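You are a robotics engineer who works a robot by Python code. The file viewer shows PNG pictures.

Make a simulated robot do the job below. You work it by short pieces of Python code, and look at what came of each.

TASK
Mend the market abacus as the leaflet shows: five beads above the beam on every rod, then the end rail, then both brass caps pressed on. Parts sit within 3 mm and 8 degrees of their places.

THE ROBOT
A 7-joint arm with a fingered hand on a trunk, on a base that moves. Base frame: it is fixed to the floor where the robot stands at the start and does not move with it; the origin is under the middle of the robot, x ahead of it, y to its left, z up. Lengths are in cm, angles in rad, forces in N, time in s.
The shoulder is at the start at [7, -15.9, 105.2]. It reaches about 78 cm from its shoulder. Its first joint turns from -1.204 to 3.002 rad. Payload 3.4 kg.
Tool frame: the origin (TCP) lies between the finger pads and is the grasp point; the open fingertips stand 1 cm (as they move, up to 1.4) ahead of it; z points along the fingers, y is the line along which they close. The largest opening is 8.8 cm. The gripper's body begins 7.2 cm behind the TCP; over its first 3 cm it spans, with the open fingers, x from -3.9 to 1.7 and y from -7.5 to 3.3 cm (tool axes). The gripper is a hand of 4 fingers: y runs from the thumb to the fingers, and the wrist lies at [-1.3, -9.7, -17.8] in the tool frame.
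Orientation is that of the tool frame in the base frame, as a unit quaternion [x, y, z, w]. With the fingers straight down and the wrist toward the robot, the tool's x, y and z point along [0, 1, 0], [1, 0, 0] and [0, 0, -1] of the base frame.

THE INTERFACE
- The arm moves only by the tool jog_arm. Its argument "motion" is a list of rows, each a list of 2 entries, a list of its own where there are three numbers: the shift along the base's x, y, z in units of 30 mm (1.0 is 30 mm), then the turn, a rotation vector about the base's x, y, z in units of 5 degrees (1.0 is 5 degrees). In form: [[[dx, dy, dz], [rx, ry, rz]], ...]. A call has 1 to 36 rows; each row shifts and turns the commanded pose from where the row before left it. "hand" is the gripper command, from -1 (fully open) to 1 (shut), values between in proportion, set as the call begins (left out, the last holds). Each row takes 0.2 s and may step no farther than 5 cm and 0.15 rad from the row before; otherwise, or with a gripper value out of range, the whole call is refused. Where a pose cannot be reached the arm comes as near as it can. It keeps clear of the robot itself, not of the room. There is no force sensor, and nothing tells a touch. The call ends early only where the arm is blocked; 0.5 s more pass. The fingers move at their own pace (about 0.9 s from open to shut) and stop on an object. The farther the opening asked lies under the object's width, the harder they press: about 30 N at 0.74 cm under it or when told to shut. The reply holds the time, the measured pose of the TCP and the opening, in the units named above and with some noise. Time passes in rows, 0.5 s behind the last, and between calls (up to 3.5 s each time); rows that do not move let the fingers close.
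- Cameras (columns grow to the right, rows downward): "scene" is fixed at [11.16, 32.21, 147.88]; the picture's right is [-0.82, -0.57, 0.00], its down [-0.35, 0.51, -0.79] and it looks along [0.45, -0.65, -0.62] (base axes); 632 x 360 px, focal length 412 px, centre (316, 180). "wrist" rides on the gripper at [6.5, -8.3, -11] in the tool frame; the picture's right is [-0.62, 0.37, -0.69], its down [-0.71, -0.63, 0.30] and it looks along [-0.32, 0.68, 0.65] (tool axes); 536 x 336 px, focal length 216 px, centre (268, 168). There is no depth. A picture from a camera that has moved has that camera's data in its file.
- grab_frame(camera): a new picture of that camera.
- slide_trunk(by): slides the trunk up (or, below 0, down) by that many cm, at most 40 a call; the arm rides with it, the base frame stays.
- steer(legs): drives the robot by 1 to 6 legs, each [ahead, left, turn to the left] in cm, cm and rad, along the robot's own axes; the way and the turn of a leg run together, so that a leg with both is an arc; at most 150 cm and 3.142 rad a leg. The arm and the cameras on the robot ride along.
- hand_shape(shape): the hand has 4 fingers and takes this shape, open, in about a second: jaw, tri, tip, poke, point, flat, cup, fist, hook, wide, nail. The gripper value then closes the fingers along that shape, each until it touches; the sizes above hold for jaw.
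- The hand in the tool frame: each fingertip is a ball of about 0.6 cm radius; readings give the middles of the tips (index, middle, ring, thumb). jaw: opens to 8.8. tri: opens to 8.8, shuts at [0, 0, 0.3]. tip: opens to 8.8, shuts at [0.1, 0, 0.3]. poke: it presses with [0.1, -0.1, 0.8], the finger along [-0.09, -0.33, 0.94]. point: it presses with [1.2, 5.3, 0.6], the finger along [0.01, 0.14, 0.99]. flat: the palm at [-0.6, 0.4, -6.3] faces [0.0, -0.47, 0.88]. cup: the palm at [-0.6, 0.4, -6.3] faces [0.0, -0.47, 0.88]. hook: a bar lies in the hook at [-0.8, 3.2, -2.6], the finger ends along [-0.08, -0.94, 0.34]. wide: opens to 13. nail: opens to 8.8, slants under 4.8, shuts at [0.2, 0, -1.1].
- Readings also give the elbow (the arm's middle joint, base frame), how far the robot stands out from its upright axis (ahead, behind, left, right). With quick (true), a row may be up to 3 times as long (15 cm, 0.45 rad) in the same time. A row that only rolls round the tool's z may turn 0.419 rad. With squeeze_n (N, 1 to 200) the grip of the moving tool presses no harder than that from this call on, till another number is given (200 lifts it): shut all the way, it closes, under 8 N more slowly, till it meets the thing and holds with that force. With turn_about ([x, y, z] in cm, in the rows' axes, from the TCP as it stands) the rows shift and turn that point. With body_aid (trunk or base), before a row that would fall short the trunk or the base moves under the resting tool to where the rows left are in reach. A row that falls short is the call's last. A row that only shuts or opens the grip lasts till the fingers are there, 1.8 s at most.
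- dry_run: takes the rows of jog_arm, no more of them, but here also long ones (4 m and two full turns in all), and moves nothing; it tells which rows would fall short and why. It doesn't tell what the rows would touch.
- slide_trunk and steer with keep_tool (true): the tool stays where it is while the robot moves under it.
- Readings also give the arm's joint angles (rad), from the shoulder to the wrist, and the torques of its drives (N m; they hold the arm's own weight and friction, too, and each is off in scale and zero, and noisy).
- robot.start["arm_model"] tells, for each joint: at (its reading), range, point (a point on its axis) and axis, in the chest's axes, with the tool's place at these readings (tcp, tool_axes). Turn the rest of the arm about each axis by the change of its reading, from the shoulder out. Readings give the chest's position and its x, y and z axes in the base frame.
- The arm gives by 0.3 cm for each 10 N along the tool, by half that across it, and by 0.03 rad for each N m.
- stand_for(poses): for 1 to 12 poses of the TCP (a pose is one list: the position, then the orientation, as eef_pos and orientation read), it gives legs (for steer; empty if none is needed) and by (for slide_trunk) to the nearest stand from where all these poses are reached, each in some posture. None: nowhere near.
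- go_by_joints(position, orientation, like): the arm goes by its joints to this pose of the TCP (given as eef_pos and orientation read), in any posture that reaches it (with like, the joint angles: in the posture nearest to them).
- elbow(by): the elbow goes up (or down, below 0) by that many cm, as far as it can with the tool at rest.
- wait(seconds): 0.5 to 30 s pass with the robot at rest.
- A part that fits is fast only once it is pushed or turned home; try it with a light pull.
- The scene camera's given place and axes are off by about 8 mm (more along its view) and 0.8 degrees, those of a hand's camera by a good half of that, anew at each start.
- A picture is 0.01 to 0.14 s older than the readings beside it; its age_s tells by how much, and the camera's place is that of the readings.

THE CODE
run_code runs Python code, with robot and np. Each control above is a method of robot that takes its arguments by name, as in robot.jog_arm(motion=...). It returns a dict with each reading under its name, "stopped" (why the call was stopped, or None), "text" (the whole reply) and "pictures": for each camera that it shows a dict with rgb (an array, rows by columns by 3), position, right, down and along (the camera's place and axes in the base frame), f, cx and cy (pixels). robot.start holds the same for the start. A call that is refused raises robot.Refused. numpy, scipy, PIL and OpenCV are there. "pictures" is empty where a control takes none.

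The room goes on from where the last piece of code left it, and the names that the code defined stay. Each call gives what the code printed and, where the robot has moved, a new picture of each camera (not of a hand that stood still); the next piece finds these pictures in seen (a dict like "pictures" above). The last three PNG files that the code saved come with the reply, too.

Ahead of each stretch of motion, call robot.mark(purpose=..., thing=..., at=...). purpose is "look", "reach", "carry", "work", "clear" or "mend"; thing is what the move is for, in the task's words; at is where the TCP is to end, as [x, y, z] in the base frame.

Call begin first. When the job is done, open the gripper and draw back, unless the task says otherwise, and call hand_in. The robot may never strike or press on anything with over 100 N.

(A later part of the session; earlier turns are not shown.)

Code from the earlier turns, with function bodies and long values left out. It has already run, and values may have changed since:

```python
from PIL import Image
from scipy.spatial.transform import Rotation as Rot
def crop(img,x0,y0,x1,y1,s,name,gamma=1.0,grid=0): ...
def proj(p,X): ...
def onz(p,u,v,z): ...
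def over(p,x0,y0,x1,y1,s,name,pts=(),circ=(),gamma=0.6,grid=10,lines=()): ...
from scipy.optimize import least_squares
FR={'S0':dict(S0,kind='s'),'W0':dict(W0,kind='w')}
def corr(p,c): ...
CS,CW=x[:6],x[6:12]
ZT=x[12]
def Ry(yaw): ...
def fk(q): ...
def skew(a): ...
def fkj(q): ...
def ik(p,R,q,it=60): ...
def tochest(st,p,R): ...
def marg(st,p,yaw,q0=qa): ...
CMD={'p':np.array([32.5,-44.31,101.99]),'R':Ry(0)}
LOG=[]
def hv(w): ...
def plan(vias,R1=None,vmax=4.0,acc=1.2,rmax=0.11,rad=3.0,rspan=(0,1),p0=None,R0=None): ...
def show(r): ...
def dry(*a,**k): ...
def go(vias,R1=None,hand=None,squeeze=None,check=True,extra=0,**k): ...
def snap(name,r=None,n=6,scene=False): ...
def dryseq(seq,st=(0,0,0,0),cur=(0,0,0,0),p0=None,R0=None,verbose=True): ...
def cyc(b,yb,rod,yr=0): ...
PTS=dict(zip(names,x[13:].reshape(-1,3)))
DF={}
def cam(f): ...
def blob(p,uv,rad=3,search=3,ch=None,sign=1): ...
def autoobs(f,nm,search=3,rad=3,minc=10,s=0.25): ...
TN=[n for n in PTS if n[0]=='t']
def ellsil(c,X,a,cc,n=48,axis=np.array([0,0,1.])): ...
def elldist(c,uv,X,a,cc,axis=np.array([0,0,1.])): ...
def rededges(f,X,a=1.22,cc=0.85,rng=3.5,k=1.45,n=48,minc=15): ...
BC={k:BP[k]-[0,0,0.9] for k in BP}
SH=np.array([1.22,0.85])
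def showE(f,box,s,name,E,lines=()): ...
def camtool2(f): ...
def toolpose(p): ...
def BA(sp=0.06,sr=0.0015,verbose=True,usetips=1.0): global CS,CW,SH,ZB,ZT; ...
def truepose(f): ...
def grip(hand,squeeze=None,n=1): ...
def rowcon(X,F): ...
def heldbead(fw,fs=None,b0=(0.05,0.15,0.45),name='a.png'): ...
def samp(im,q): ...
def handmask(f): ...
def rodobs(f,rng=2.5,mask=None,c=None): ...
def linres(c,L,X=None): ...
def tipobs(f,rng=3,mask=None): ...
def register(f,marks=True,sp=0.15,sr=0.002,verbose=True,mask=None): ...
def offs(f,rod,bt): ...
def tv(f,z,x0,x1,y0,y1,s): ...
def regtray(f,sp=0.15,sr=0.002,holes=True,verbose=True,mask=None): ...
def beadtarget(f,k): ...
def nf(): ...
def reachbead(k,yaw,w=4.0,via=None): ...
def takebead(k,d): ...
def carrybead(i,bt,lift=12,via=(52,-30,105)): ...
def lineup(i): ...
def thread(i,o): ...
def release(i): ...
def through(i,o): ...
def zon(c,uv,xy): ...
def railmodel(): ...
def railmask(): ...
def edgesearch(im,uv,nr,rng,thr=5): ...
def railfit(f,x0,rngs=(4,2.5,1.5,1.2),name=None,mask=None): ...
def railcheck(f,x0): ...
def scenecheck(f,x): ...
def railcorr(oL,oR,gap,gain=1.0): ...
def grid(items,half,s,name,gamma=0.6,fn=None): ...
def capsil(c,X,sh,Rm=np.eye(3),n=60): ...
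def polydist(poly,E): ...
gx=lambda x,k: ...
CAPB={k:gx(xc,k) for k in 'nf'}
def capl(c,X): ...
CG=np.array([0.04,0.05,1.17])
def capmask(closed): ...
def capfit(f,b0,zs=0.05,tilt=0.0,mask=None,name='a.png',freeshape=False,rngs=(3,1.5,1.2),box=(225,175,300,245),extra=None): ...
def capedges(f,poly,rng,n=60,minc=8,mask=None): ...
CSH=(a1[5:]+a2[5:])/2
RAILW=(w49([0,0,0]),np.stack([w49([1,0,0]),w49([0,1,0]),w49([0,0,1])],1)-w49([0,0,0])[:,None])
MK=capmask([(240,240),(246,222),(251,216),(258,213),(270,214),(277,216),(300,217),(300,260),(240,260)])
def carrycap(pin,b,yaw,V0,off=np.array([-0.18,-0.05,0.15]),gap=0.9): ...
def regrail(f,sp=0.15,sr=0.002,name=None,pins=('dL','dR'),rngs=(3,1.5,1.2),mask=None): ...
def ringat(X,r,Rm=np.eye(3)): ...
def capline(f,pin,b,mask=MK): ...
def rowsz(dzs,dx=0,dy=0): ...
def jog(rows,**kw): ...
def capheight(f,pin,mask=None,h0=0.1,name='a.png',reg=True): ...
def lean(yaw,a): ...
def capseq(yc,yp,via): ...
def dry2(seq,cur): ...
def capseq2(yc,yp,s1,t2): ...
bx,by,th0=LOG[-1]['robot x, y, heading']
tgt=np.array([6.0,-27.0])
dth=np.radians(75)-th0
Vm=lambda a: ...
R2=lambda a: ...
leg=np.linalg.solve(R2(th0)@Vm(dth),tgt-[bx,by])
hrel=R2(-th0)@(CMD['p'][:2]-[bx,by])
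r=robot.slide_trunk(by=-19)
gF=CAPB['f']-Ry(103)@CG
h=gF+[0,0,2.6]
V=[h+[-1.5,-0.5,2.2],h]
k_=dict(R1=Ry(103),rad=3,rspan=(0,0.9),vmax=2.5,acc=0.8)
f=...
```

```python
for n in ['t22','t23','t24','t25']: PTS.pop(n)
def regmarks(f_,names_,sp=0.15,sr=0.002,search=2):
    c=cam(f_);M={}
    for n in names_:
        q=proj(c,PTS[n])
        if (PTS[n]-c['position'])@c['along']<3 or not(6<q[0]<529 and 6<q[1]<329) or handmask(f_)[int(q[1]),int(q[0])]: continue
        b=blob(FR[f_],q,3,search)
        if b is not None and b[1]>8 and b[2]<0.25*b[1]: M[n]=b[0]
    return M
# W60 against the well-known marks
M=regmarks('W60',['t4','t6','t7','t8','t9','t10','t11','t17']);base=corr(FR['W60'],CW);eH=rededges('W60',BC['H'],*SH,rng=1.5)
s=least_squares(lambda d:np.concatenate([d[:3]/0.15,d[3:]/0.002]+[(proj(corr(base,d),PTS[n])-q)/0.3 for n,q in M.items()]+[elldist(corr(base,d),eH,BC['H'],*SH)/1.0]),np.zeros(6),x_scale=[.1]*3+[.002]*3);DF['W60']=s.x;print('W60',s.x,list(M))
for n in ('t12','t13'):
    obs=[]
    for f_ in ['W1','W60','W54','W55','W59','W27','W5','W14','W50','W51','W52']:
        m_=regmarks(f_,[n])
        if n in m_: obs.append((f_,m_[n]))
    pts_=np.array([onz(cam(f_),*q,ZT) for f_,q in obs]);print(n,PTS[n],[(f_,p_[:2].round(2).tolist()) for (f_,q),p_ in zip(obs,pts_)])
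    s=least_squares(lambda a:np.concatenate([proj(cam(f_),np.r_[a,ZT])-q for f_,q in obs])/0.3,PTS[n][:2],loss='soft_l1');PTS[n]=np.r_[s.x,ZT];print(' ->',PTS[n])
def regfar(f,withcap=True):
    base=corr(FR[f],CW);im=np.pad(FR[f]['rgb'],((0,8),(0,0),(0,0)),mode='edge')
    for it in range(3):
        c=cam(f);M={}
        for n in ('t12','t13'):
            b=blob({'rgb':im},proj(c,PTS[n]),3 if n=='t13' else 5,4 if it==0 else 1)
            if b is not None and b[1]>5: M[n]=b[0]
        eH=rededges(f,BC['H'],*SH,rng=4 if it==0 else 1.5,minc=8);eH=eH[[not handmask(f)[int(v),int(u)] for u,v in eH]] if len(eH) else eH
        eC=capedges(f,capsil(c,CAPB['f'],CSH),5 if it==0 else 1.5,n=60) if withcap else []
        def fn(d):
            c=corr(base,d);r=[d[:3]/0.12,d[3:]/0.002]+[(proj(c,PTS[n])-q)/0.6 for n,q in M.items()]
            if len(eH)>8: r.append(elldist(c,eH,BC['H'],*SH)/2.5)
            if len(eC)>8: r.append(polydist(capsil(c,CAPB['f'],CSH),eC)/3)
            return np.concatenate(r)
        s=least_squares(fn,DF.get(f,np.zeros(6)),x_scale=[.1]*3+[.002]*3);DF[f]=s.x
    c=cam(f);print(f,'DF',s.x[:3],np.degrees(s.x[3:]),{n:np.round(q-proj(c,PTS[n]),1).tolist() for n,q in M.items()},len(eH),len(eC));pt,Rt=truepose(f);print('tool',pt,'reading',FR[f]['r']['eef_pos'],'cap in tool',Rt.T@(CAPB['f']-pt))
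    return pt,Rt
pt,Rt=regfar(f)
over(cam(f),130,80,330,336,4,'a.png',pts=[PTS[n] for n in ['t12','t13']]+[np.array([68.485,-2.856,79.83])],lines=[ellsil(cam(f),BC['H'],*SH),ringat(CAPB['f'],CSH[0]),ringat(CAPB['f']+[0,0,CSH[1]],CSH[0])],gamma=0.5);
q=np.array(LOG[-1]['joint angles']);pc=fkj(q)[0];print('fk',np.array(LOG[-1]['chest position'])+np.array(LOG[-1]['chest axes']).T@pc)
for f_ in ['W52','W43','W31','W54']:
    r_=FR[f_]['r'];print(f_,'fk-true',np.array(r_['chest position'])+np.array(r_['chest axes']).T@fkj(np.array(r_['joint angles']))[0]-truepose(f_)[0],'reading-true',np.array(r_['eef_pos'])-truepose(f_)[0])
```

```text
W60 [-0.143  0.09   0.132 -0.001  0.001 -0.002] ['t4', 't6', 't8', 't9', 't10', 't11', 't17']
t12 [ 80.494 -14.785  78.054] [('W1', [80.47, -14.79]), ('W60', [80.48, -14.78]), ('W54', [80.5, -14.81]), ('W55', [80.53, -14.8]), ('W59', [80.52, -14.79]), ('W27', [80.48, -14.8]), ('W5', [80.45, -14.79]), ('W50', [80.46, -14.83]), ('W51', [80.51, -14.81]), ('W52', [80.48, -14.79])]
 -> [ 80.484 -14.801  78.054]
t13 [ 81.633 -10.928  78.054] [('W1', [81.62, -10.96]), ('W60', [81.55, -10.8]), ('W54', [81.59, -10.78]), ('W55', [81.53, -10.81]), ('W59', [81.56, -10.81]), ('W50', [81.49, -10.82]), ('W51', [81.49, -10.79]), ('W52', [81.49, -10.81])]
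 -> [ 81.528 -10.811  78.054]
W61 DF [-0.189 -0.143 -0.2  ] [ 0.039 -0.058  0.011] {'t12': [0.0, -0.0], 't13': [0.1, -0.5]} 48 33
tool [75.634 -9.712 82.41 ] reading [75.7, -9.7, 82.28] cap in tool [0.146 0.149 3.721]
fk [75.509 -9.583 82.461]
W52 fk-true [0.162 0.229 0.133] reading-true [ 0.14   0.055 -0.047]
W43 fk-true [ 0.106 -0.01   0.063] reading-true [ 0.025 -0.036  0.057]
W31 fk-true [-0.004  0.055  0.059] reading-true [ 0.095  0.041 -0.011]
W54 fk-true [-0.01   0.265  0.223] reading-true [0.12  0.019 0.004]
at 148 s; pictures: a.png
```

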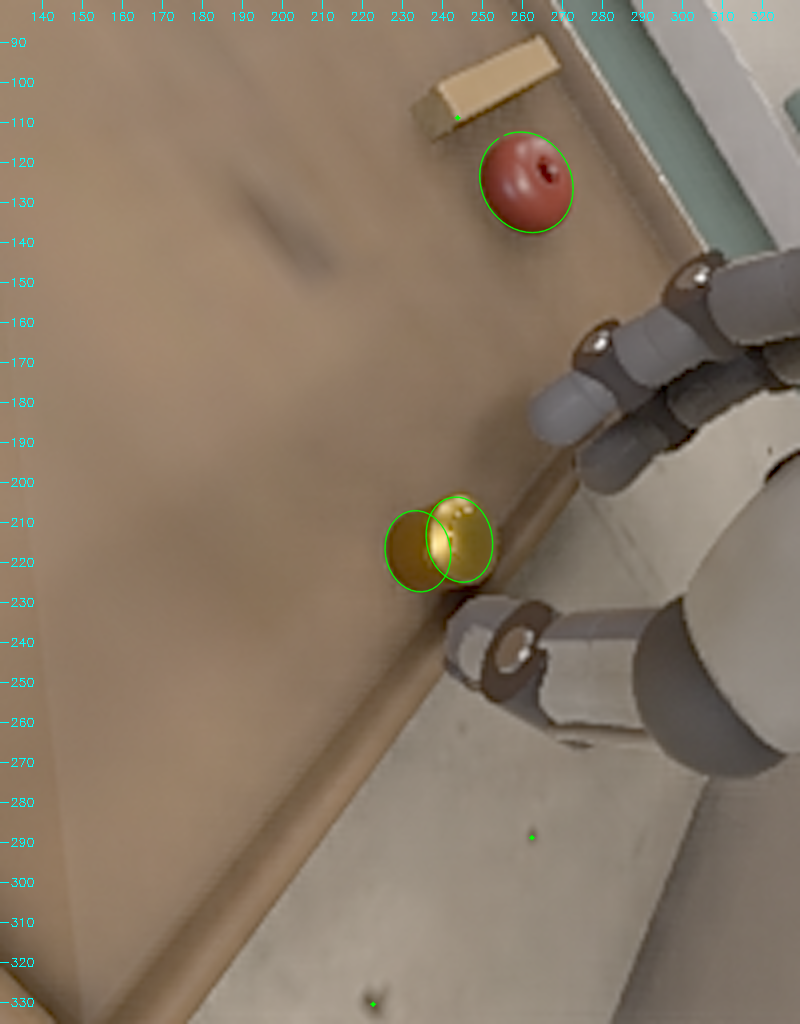

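```python
Rn=Ry(105.5);tg=CAPB['f']-Rn@np.array([0.03,0.08,1.22]);d=tg-pt;print(d)
go([CMD['p']+d*[0.85,0.85,0.3],CMD['p']+d*[0.85,0.85,1]],R1=Rn,rspan=(0,0.5),hand=hv(2.5),vmax=0.8,acc=0.5,rad=0.3);f=nf();snap(f,scene=True);pt,Rt=regfar(f)
zc=(2*pt[2]+LOG[-1]['eef_pos'][2])/3-CAPB['f'][2]
x_,X,_=capfit(f,[0.04,0.08,zc],zs=0.001,name='a.png')
```

```text
[-0.129  0.051 -2.501]
t 149.6 pos [75.65, -9.69, 79.87] err [ 0.255 -0.103 -0.088] rot err deg [-0.031  0.227  0.015] w 2.49 stopped None
  tips [[0.7, 1.87, 0.36], [-0.71, 1.87, 0.25], [-2.11, -0.63, -4.62], [0.12, -1.94, 0.29]] q [1.998, 1.04, -0.752, 0.567, -2.128, 1.47, 1.176] tau [8.7, -5.85, 0.15, -4.03, 0.47, -0.02, -0.01] chest [6.17, -27.49, 101.09]
W62 cam in tool [  6.524  -8.158 -11.009] vs cmd [  6.26   -8.333 -10.942]
W62 DF [-0.153 -0.257 -0.226] [ 0.079 -0.038  0.002] {'t13': [0.1, -0.5]} 48 29
tool [75.522 -9.742 79.922] reading [75.65, -9.69, 79.87] cap in tool [0.023 0.16  1.233]
W62 cap in tool [0.017 0.128 1.215] tilt deg [-0.  0.] shape [0.775 1.288 0.315] n 46 rms 2.12 world [75.469 -9.62  78.707]
at 150 s; pictures: scene, wrist, a.png
```

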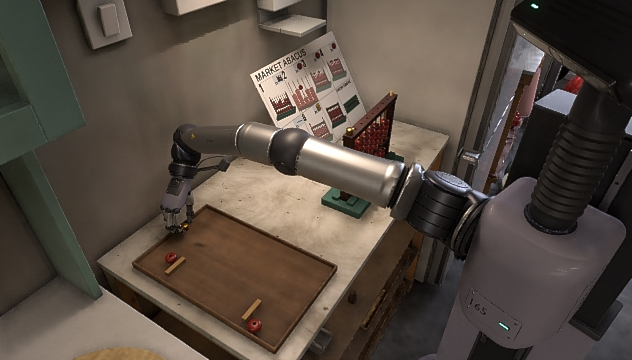

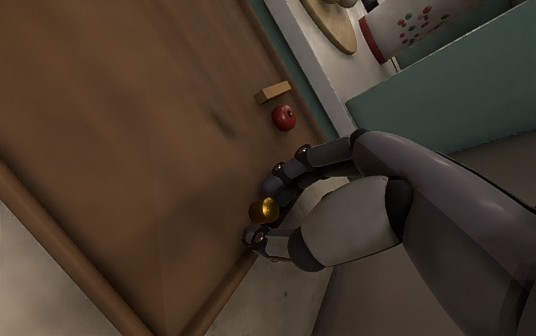

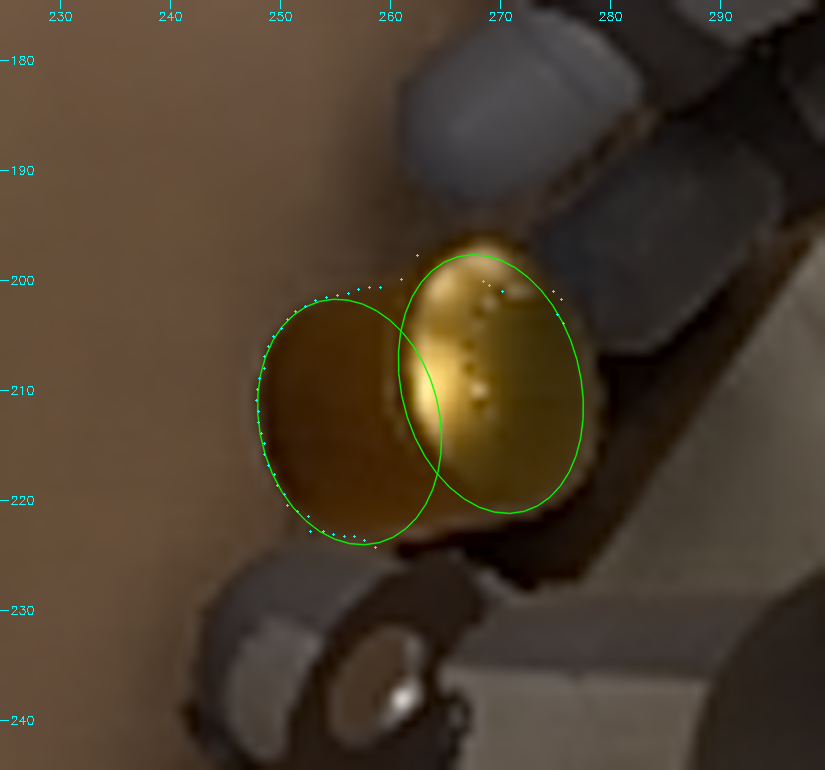

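```python
grip(1,10);f2=nf();snap(f2,scene=True);DF[f2]=DF[f].copy()
xc2,X,_=capfit(f2,[0.0,0.05,zc],zs=0.001,mask=MK,name='a.png')
def circum(r):
    T=np.array(r['fingertips'])[[0,1,3],:2];A=2*(T[1:]-T[0]);b=(T[1:]**2).sum(1)-(T[0]**2).sum();c=np.linalg.solve(A,b);return c,np.linalg.norm(T[0]-c)
print(circum(LOG[-1]))
```

```text
t 150.9 pos [75.64, -9.69, 79.83] err [ 0.245 -0.103 -0.128] rot err deg [0.083 0.243 0.015] w 0.97 stopped None
  tips [[0.79, 0.97, 0.37], [-0.78, 1.07, 0.34], [-2.11, -0.56, -4.92], [0.05, -1.03, 0.12]] q [1.998, 1.042, -0.752, 0.567, -2.128, 1.471, 1.176] tau [8.76, -6.49, 0.11, -4.15, 0.56, -0.04, -0.01] chest [6.19, -27.48, 101.09]
W63 cam in tool [  6.501  -8.142 -11.017] vs cmd [  6.25   -8.336 -10.892]
W63 cap in tool [-0.052  0.301  1.215] tilt deg [ 0. -0.] shape [0.775 1.288 0.315] n 42 rms 1.55 world [75.483 -9.433 78.654]
(array([-0.051,  0.144]), np.float64(1.178507459981826))
at 151 s; pictures: scene, wrist, a.png
```

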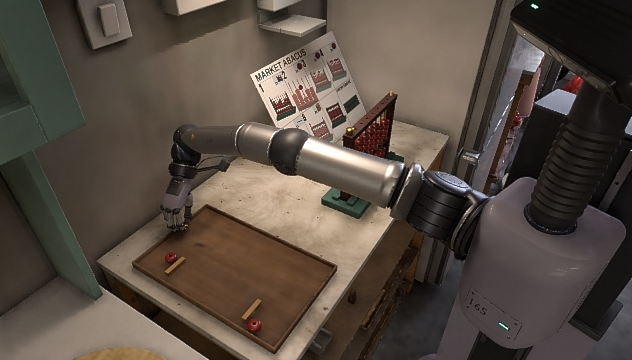

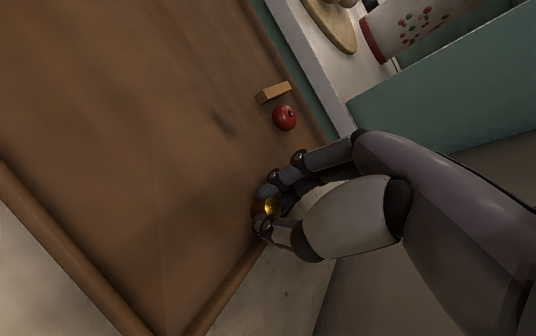

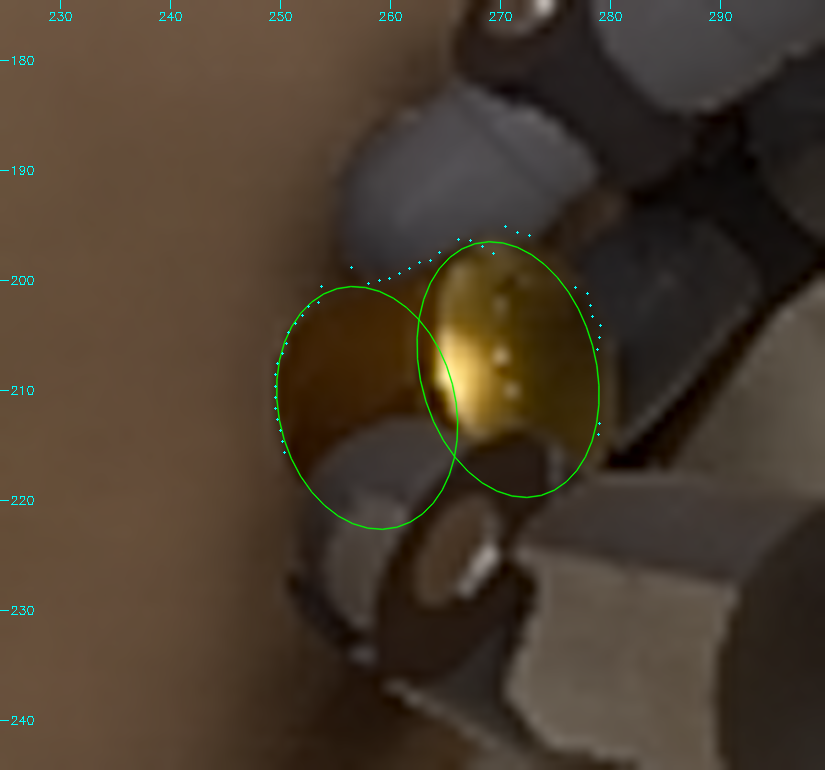

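```python
robot.mark(purpose='carry',thing='brass cap',at=[float(a) for a in PTS['dR']+[0,0,0.1]])
r=robot.slide_trunk(by=19);LOG.append(r);print(r['eef_pos'],r['chest position'],r['stopped'],r['width'])
CMD['p']=np.array(r['eef_pos']);CMD['R']=Rot.from_quat(r['orientation']).as_matrix()
bC=np.array([-0.05,0.22,1.22]);T=PTS['dR'];h=T+[0,0,1.0]-Ry(0)@bC-np.array([-0.15,0,0.05])
V=[(69,-20,105),(60,-38,106),(T[0]+3.5,T[1]+10,106),np.r_[h[:2],105.8],h];k_=dict(R1=Ry(0),rad=[8,8,5,2.2],rspan=(0.03,0.88),vmax=3.5,acc=0.9)
ok=dry(V+[h-[0,0,3]],**k_) and dry(V,**k_)
if ok:
    go(V,**k_);f=nf();snap(f,scene=True)
    MK2=capmask([(240,240),(248,220),(253,213),(259,210),(270,212),(278,214),(300,215),(300,260),(240,260)])
    b,o=capline(f,'dR',bC,MK2);print(circum(LOG[-1]))
```

```text
[75.63, -9.63, 98.79] [6.11, -27.49, 120.12] None 0.65
Traceback (most recent call last):
  File "code83", line 7, in <module>
    ok=dry(V+[h-[0,0,3]],**k_) and dry(V,**k_)
       ~~~^^^^^^^^^^^^^^^^^^^^
  File "code10", line 34, in dry
    rows,p,R=plan(*a,**k);t=robot.dry_run(motion=rows)['text'].split('\nfingertips')[0];print(len(rows),'rows:',t);return t.startswith('every')
             ~~~~^^^^^^^^
  File "code10", line 14, in plan
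    rr=rad[i-1] if np.ndim(rad) else rad
       ~~~^^^^^
IndexError: list index out of range
at 154 s; pictures: scene, wrist
```

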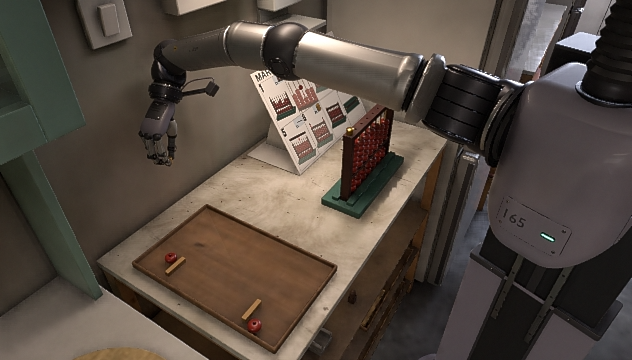

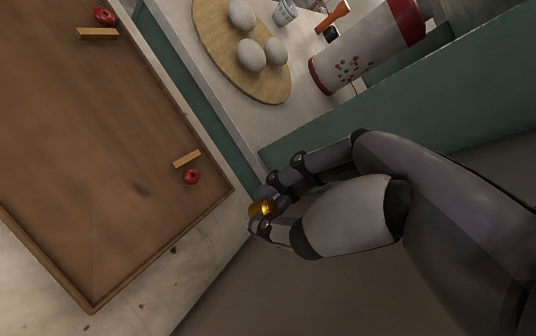

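```python
k2=dict(k_,rad=[8,8,5,2.2,0.1])
MK2=capmask([(240,240),(248,220),(253,213),(259,210),(270,212),(278,214),(300,215),(300,260),(240,260)])
f=nf();snap(f);DF[f]=np.zeros(6);xc2,_,_=capfit(f,bC,zs=0.001,mask=MK2,name='c.png');print(circum(LOG[-1]))
ok=dry(V+[h-[0,0,3]],**k2) and dry(V,**k_)
if ok:
    go(V,**k_);f=nf();snap(f,scene=True)
    b,o=capline(f,'dR',xc2[:3],MK2);print(circum(LOG[-1]))
```

```text
W64 cam in tool [  6.577  -8.152 -11.026] vs cmd [  6.577  -8.152 -11.026]
W64 cap in tool [0.033 0.128 1.22 ] tilt deg [ 0. -0.] shape [0.775 1.288 0.315] n 52 rms 1.52 world [75.719 -9.454 97.506]
(array([-0.139,  0.103]), np.float64(1.2279831404754598))
24 rows: every row is in reach
24 rows: every row is in reach
t 160.1 pos [50.08, -62.24, 102.78] err [-0.068  0.047  0.047] rot err deg [-0.324  0.162 -0.162] w 0.74 stopped None
  tips [[0.69, 0.88, 0.25], [-0.77, 1.06, 0.28], [-2.1, -0.47, -5.51], [-0.07, -1.14, 0.27]] q [2.438, 1.576, -2.463, 1.709, -0.962, 1.829, 1.248] tau [-6.16, -10.06, -3.38, 0.08, 0.36, 0.13, 0.0] chest [6.18, -27.6, 120.08]
W65 cam in tool [  6.683  -8.291 -11.185] vs cmd [  6.817  -8.308 -11.217]
W65 DF [-0.107 -0.005  0.112] [ 0.012 -0.04  -0.055] {'endR': (3, -0.12), 'far': (34, -0.01), 'h1': (9, 0.07), 'h2': (10, 0.16), 'h3': (9, 0.35), 'h4': (10, 0.15), 'h5': (9, 0.06), 'near': (33, 0.1)} pin [0.27 0.27] marks {}
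W65 cap in tool [-0.036  0.155  1.22 ] tilt deg [ 0. -0.] shape [0.775 1.288 0.315] n 46 rms 1.79 world [ 50.15  -62.258 101.479]
W65 cap in tool [-0.086  0.181  1.22 ] tilt deg [-1.874 -5.877] shape [0.775 1.288 0.315] n 46 rms 1.3 world [ 50.176 -62.308 101.479]
true-cmd [-0.148  0.072 -0.034] cap base - pin top [-0.068  0.079  0.915] with tilt [-0.042  0.029  0.916]
(array([-0.154,  0.045]), np.float64(1.1875887023005565))
at 160 s; pictures: scene, wrist, c.png, a.png, b.png
```

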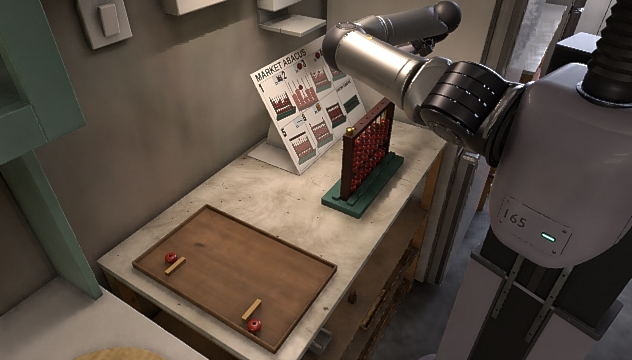

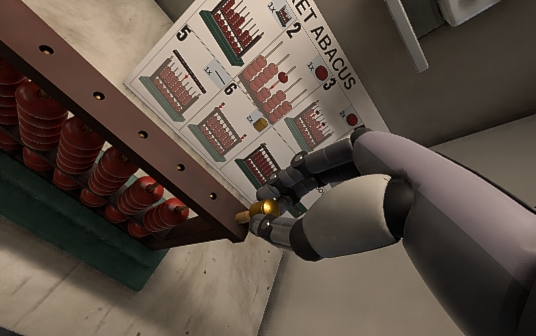

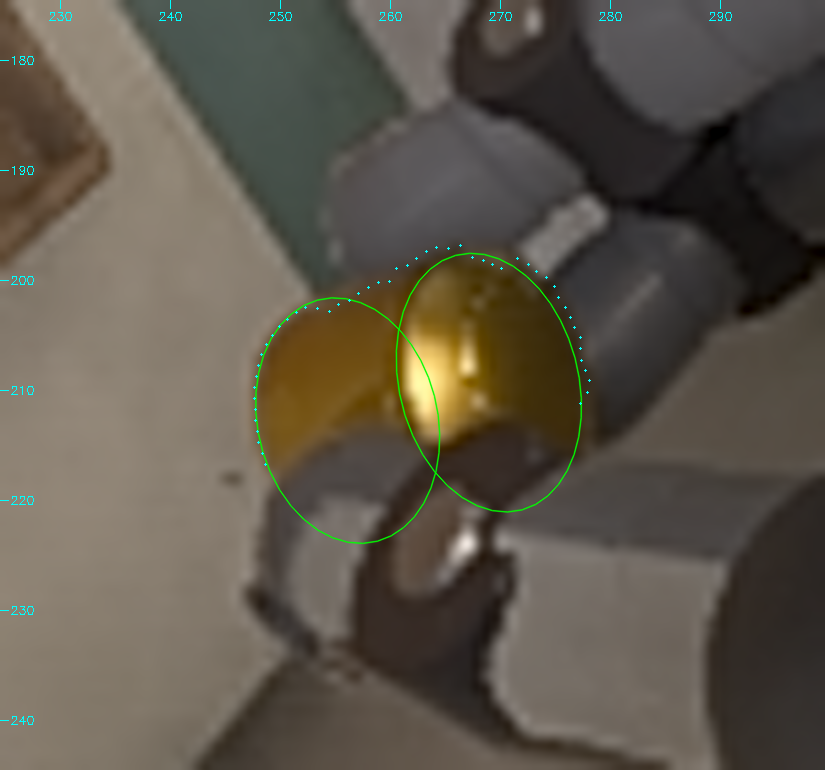

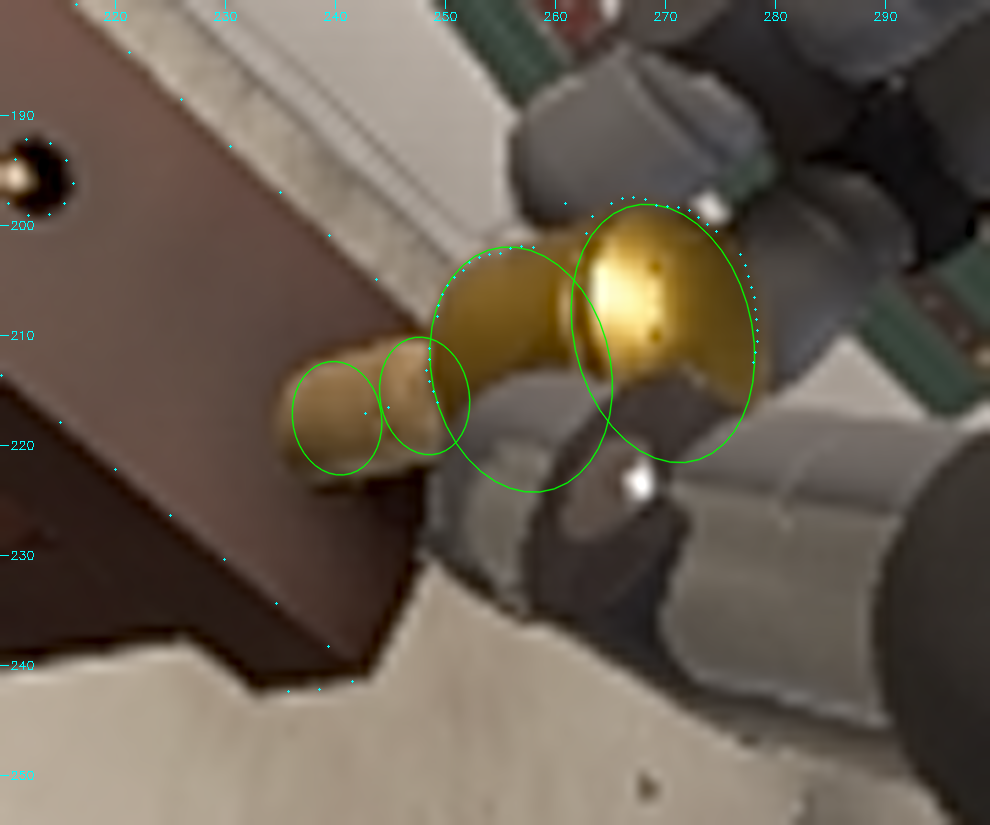

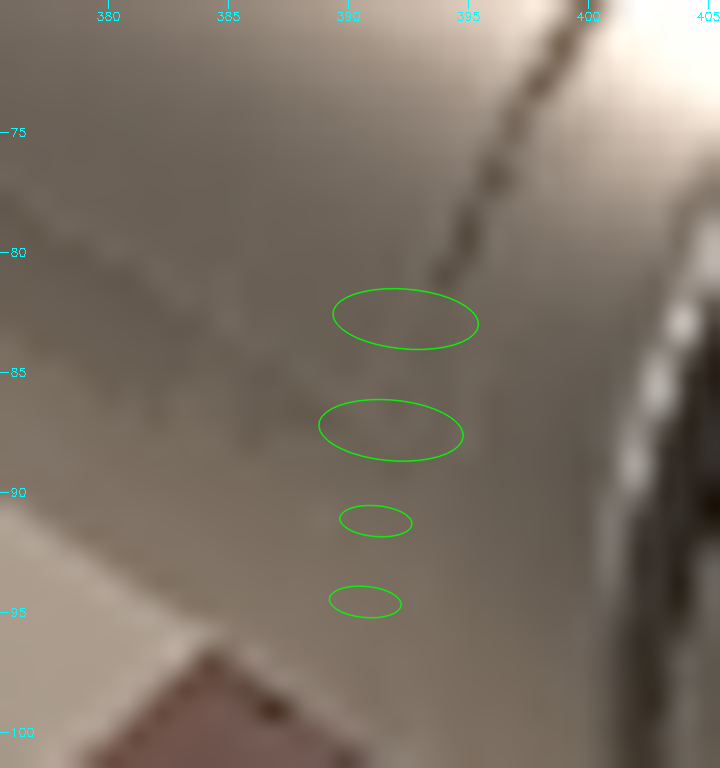

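```python
def pinfit(f,pin,name):
    c=cam(f);im=np.asarray(FR[f]['rgb'],float);T=PTS[pin].copy();zr=RAILW[0][2];x=np.array([0,0,0.40])
    for rng in (2.2,1.3,1.2):
        X=np.r_[T[:2]+x[:2],zr];d=c['position']-X;a0=np.arctan2(d[1],d[0])
        an=np.r_[np.linspace(-1.5,1.5,17),[-np.pi/2]*5,[np.pi/2]*5]+a0;hz=np.r_[np.zeros(17),np.linspace(0.15,0.75,5),np.linspace(0.15,0.75,5)]
        mod=lambda x:np.stack([T[0]+x[0]+x[2]*np.cos(an),T[1]+x[1]+x[2]*np.sin(an),zr+hz],1)
        tn=np.stack([-np.sin(an),np.cos(an),0*an],1);tn[17:]=[0,0,1]
        uv=proj(c,mod(x));t=proj(c,mod(x)+0.01*tn)-uv;t/=np.linalg.norm(t,axis=1)[:,None];nr=np.stack([-t[:,1],t[:,0]],1)
        E,ok=edgesearch(im,uv,nr,rng)
        s=least_squares(lambda x:np.r_[((proj(c,mod(x))-E)*nr).sum(1)[ok]/0.3,(x[2]-0.41)/0.01],x,loss='soft_l1');x=s.x
    print(f,pin,'pin minus map',x,'n',ok.sum(),'rms',np.sqrt(np.mean(s.fun**2)).round(2))
    X=np.r_[T[:2]+x[:2],zr];uv=proj(c,X).astype(int);showE(f,(uv[0]-15,uv[1]-20,uv[0]+35,uv[1]+20),18,name,[E[ok]],[ringat(X,x[2])]);return x
pl=pinfit('W54','dL','a.png');pr=pinfit(f,'dR','b.png')
print(o[:2]-pr[:2])
```

```text
W54 dL pin minus map [0.001 0.003 0.408] n 27 rms 0.93
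W65 dR pin minus map [-0.106  0.062  0.405] n 25 rms 0.71
[0.038 0.017]
at 160 s; pictures: a.png, b.png
```

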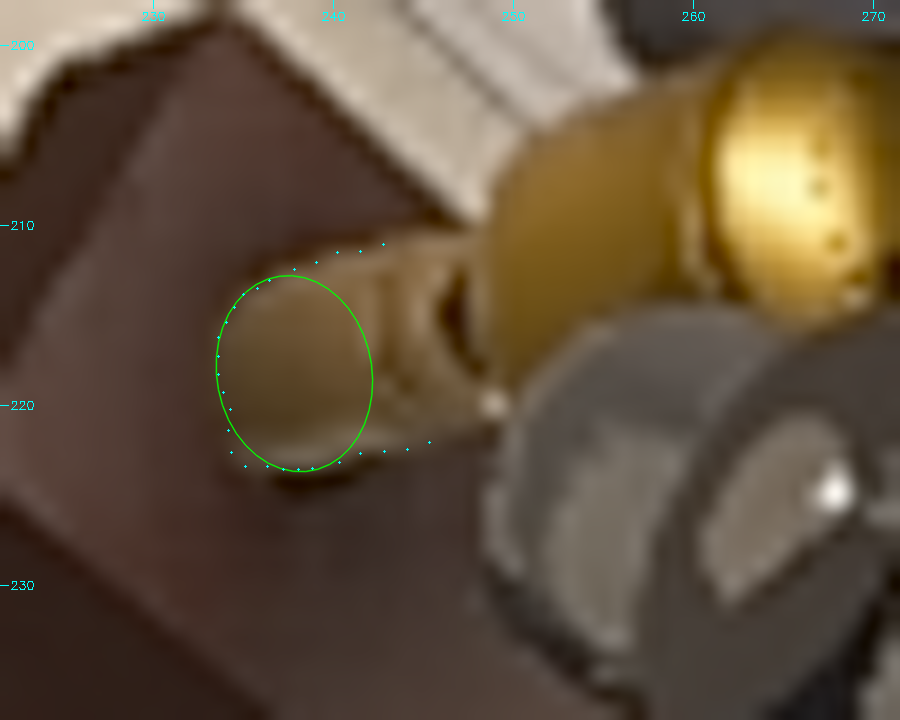

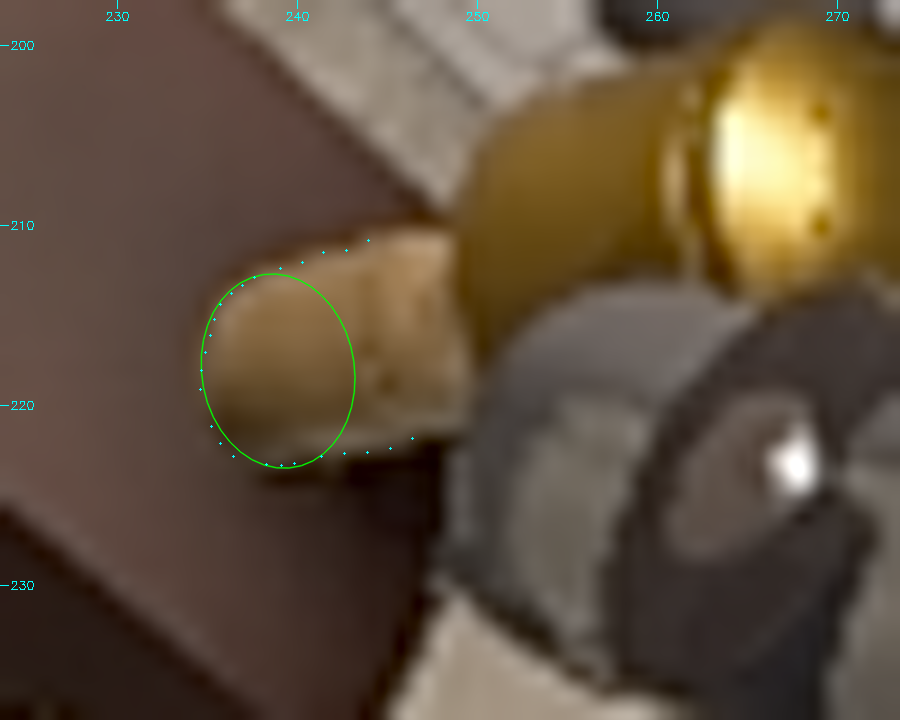

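```python
PTS['dR']=PTS['dR']+[pr[0],pr[1],0]
go([CMD['p']+[-0.03,-0.01,-0.66]],vmax=0.4,acc=0.3);f=nf();snap(f)
b,o=capline(f,'dR',b,MK2)
```

```text
t 161.0 pos [50.14, -62.25, 102.21] err [0.022 0.047 0.137] rot err deg [-0.243  0.081 -0.162] w 0.74 stopped None
  tips [[0.69, 0.88, 0.25], [-0.77, 1.06, 0.28], [-2.1, -0.47, -5.51], [-0.07, -1.14, 0.27]] q [2.445, 1.576, -2.452, 1.709, -0.962, 1.815, 1.237] tau [-6.19, -9.29, -3.6, -0.45, 0.5, 0.12, 0.02] chest [6.18, -27.6, 120.08]
W66 cam in tool [  6.71   -8.355 -11.047] vs cmd [  6.827  -8.298 -11.167]
W66 DF [-0.009 -0.048  0.012] [ 0.002 -0.03  -0.056] {'endR': (3, -0.07), 'far': (32, -0.04), 'h1': (8, 0.07), 'h2': (10, 0.16), 'h3': (10, 0.29), 'h4': (9, 0.16), 'h5': (7, -0.07), 'near': (32, 0.16)} pin None marks {}
W66 cap in tool [-0.039  0.175  1.22 ] tilt deg [ 0. -0.] shape [0.775 1.288 0.315] n 49 rms 1.9 world [ 50.152 -62.252 100.917]
W66 cap in tool [-0.116  0.242  1.22 ] tilt deg [-5.223 -7.724] shape [0.775 1.288 0.315] n 49 rms 1.45 world [ 50.219 -62.33  100.918]
true-cmd [-0.136  0.09   0.064] cap base - pin top [0.041 0.022 0.354] with tilt [ 0.108 -0.056  0.354]
at 161 s; pictures: scene, wrist, a.png
```

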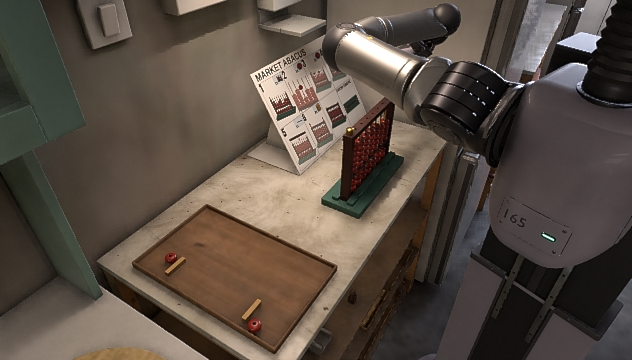

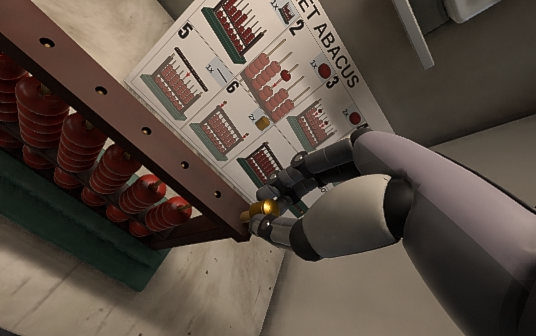

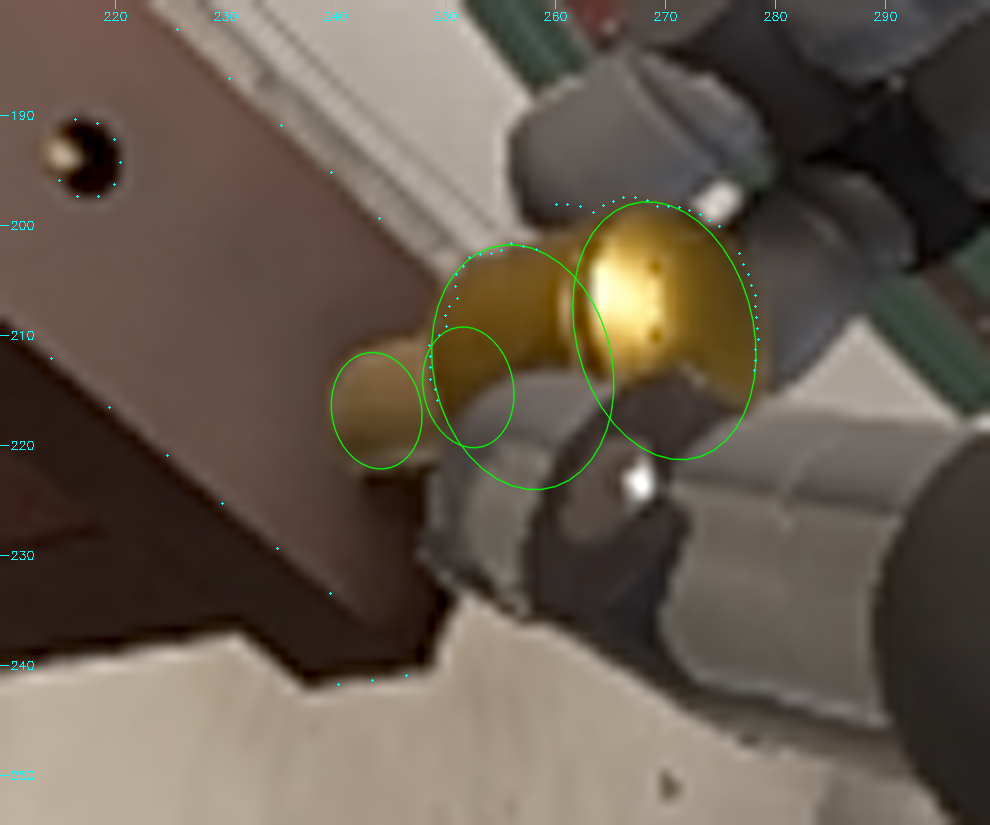

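```python
p=CMD['p'];go([p+[-0.05,-0.02,-0.15],p+[-0.05,-0.02,-1.2]],vmax=0.35,acc=0.25,rad=0.05);f=nf();snap(f)
b,o=capline(f,'dR',b,MK2)
print(robot.dry_run(motion=rowsz([-0.3,-0.3,-0.3,-0.3,-0.3]))['text'])
```

```text
t 162.2 pos [50.09, -62.39, 101.66] err [ 0.022 -0.073  0.787] rot err deg [-0.405 -0.243 -0.162] w 0.83 stopped None
  tips [[0.67, 0.87, 0.33], [-0.77, 1.06, 0.28], [-2.1, -0.47, -5.51], [-0.09, -1.12, 0.23]] q [2.45, 1.58, -2.438, 1.705, -0.956, 1.796, 1.225] tau [-2.04, -6.91, -1.02, -0.28, -0.53, -0.3, -0.06] chest [6.13, -27.42, 120.08]
W67 cam in tool [  6.788  -8.302 -11.084] vs cmd [  6.817  -8.308 -11.787]
W67 DF [-0.114 -0.022  0.063] [-0.026 -0.038 -0.061] {'far': (31, -0.02), 'h1': (7, -0.07), 'h2': (10, 0.11), 'h3': (10, 0.16), 'h4': (5, -0.43), 'h5': (6, -0.55), 'near': (32, 0.07)} pin None marks {'t14': [0.1, -1.8]}
W67 cap in tool [-0.19   0.281  1.22 ] tilt deg [ 0. -0.] shape [0.775 1.288 0.315] n 45 rms 1.82 world [ 50.235 -62.443 100.285]
W67 cap in tool [-0.191  0.275  1.22 ] tilt deg [ 0.316 -0.081] shape [0.775 1.288 0.315] n 45 rms 1.8 world [ 50.229 -62.444 100.285]
true-cmd [-0.114  0.075  0.63 ] cap base - pin top [ 0.124 -0.169 -0.278] with tilt [ 0.118 -0.17  -0.278]
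every row is in reach
fingertips at the last pose, as now bent (base frame): [[50.8, -61.7, 99.2], [51.0, -63.2, 99.2], [49.7, -64.4, 105.0], [48.9, -62.5, 99.3]]
at 162 s; pictures: scene, wrist, a.png
```

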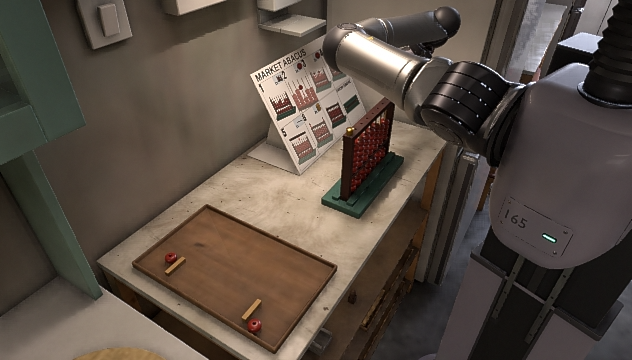

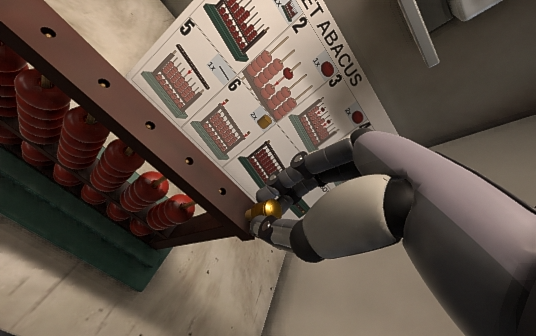

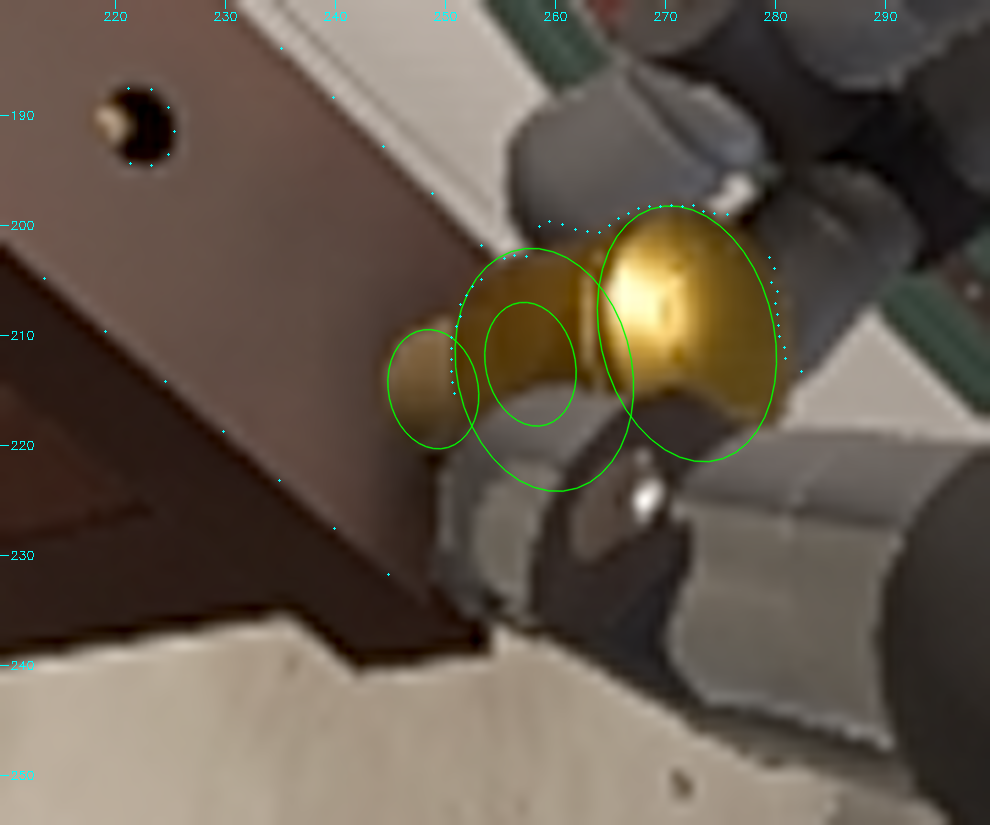

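```python
print(circum(LOG[-1]),'pin in tool',truepose(f)[1].T@(PTS['dR']-truepose(f)[0]))
fstuck=f
robot.mark(purpose='mend',thing='brass cap',at=[float(a) for a in PTS['dR']+[0,0,1.4]])
p=CMD['p'];go([p+[0,0,0.7],p+[0.07,0.07,0.95]],vmax=0.4,acc=0.3,rad=0.1);f=nf();snap(f,n=12)
E,L=regrail(f);pt,Rt=truepose(f);print('pin in tool',Rt.T@(PTS['dR']-pt),'fingers',circum(LOG[-1]),'true-cmd',pt-CMD['p'])
for z_ in (1.0,1.1,1.2): capfit(f,[-0.1,0.1,z_],zs=0.001,mask=MK2,name=None)
ims=[crop(FR[k]['rgb'],236,190,286,232,12,'a.png',0.6,5) for k in ['W55','W56','W66',fstuck,f,'W65']]
Image.fromarray(np.vstack([np.hstack(ims[:3]),np.hstack(ims[3:])])).save('a.png')
```

```text
(array([-0.171,  0.051]), np.float64(1.1736823635038551)) pin in tool [-0.024  0.157  0.94 ]
t 163.5 pos [50.13, -62.32, 101.83] err [-0.008 -0.073  0.007] rot err deg [-0.162  0.162 -0.162] w 0.71 stopped None
  tips [[0.67, 0.87, 0.33], [-0.66, 0.94, 0.29], [-2.1, -0.47, -5.51], [-0.09, -1.12, 0.23]] q [2.44, 1.58, -2.438, 1.707, -0.96, 1.808, 1.234] tau [-7.43, -9.0, -3.77, -0.37, 0.49, 0.26, 0.09] chest [6.32, -27.75, 120.09]
W68 cam in tool [  6.715  -8.271 -11.226] vs cmd [  6.697  -8.228 -11.237]
W68 DF [-0.179  0.011  0.038] [-0.121  0.048 -0.04 ] {'endR': (1, 0.19), 'far': (10, 0.02), 'h1': (9, 0.09), 'h2': (10, 0.13), 'h3': (9, 0.25), 'h4': (8, -0.19), 'h5': (6, -0.33), 'near': (32, 0.13)} pin None marks {'t14': [-0.5, -0.3]}
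pin in tool [0.012 0.135 1.261] fingers (array([-0.043,  0.002]), np.float64(1.122998963451332)) true-cmd [-0.157 -0.029  0.002]
W68 cap in tool [0.018 0.006 1.   ] tilt deg [ 0. -0.] shape [0.775 1.288 0.315] n 46 rms 2.21 world [ 49.983 -62.266 100.825]
W68 cap in tool [-0.029  0.08   1.1  ] tilt deg [ 0. -0.] shape [0.775 1.288 0.315] n 46 rms 2.06 world [ 50.057 -62.314 100.725]
W68 cap in tool [-0.087  0.166  1.2  ] tilt deg [ 0. -0.] shape [0.775 1.288 0.315] n 47 rms 2.01 world [ 50.142 -62.373 100.625]
at 163 s; pictures: scene, wrist, a.png
```

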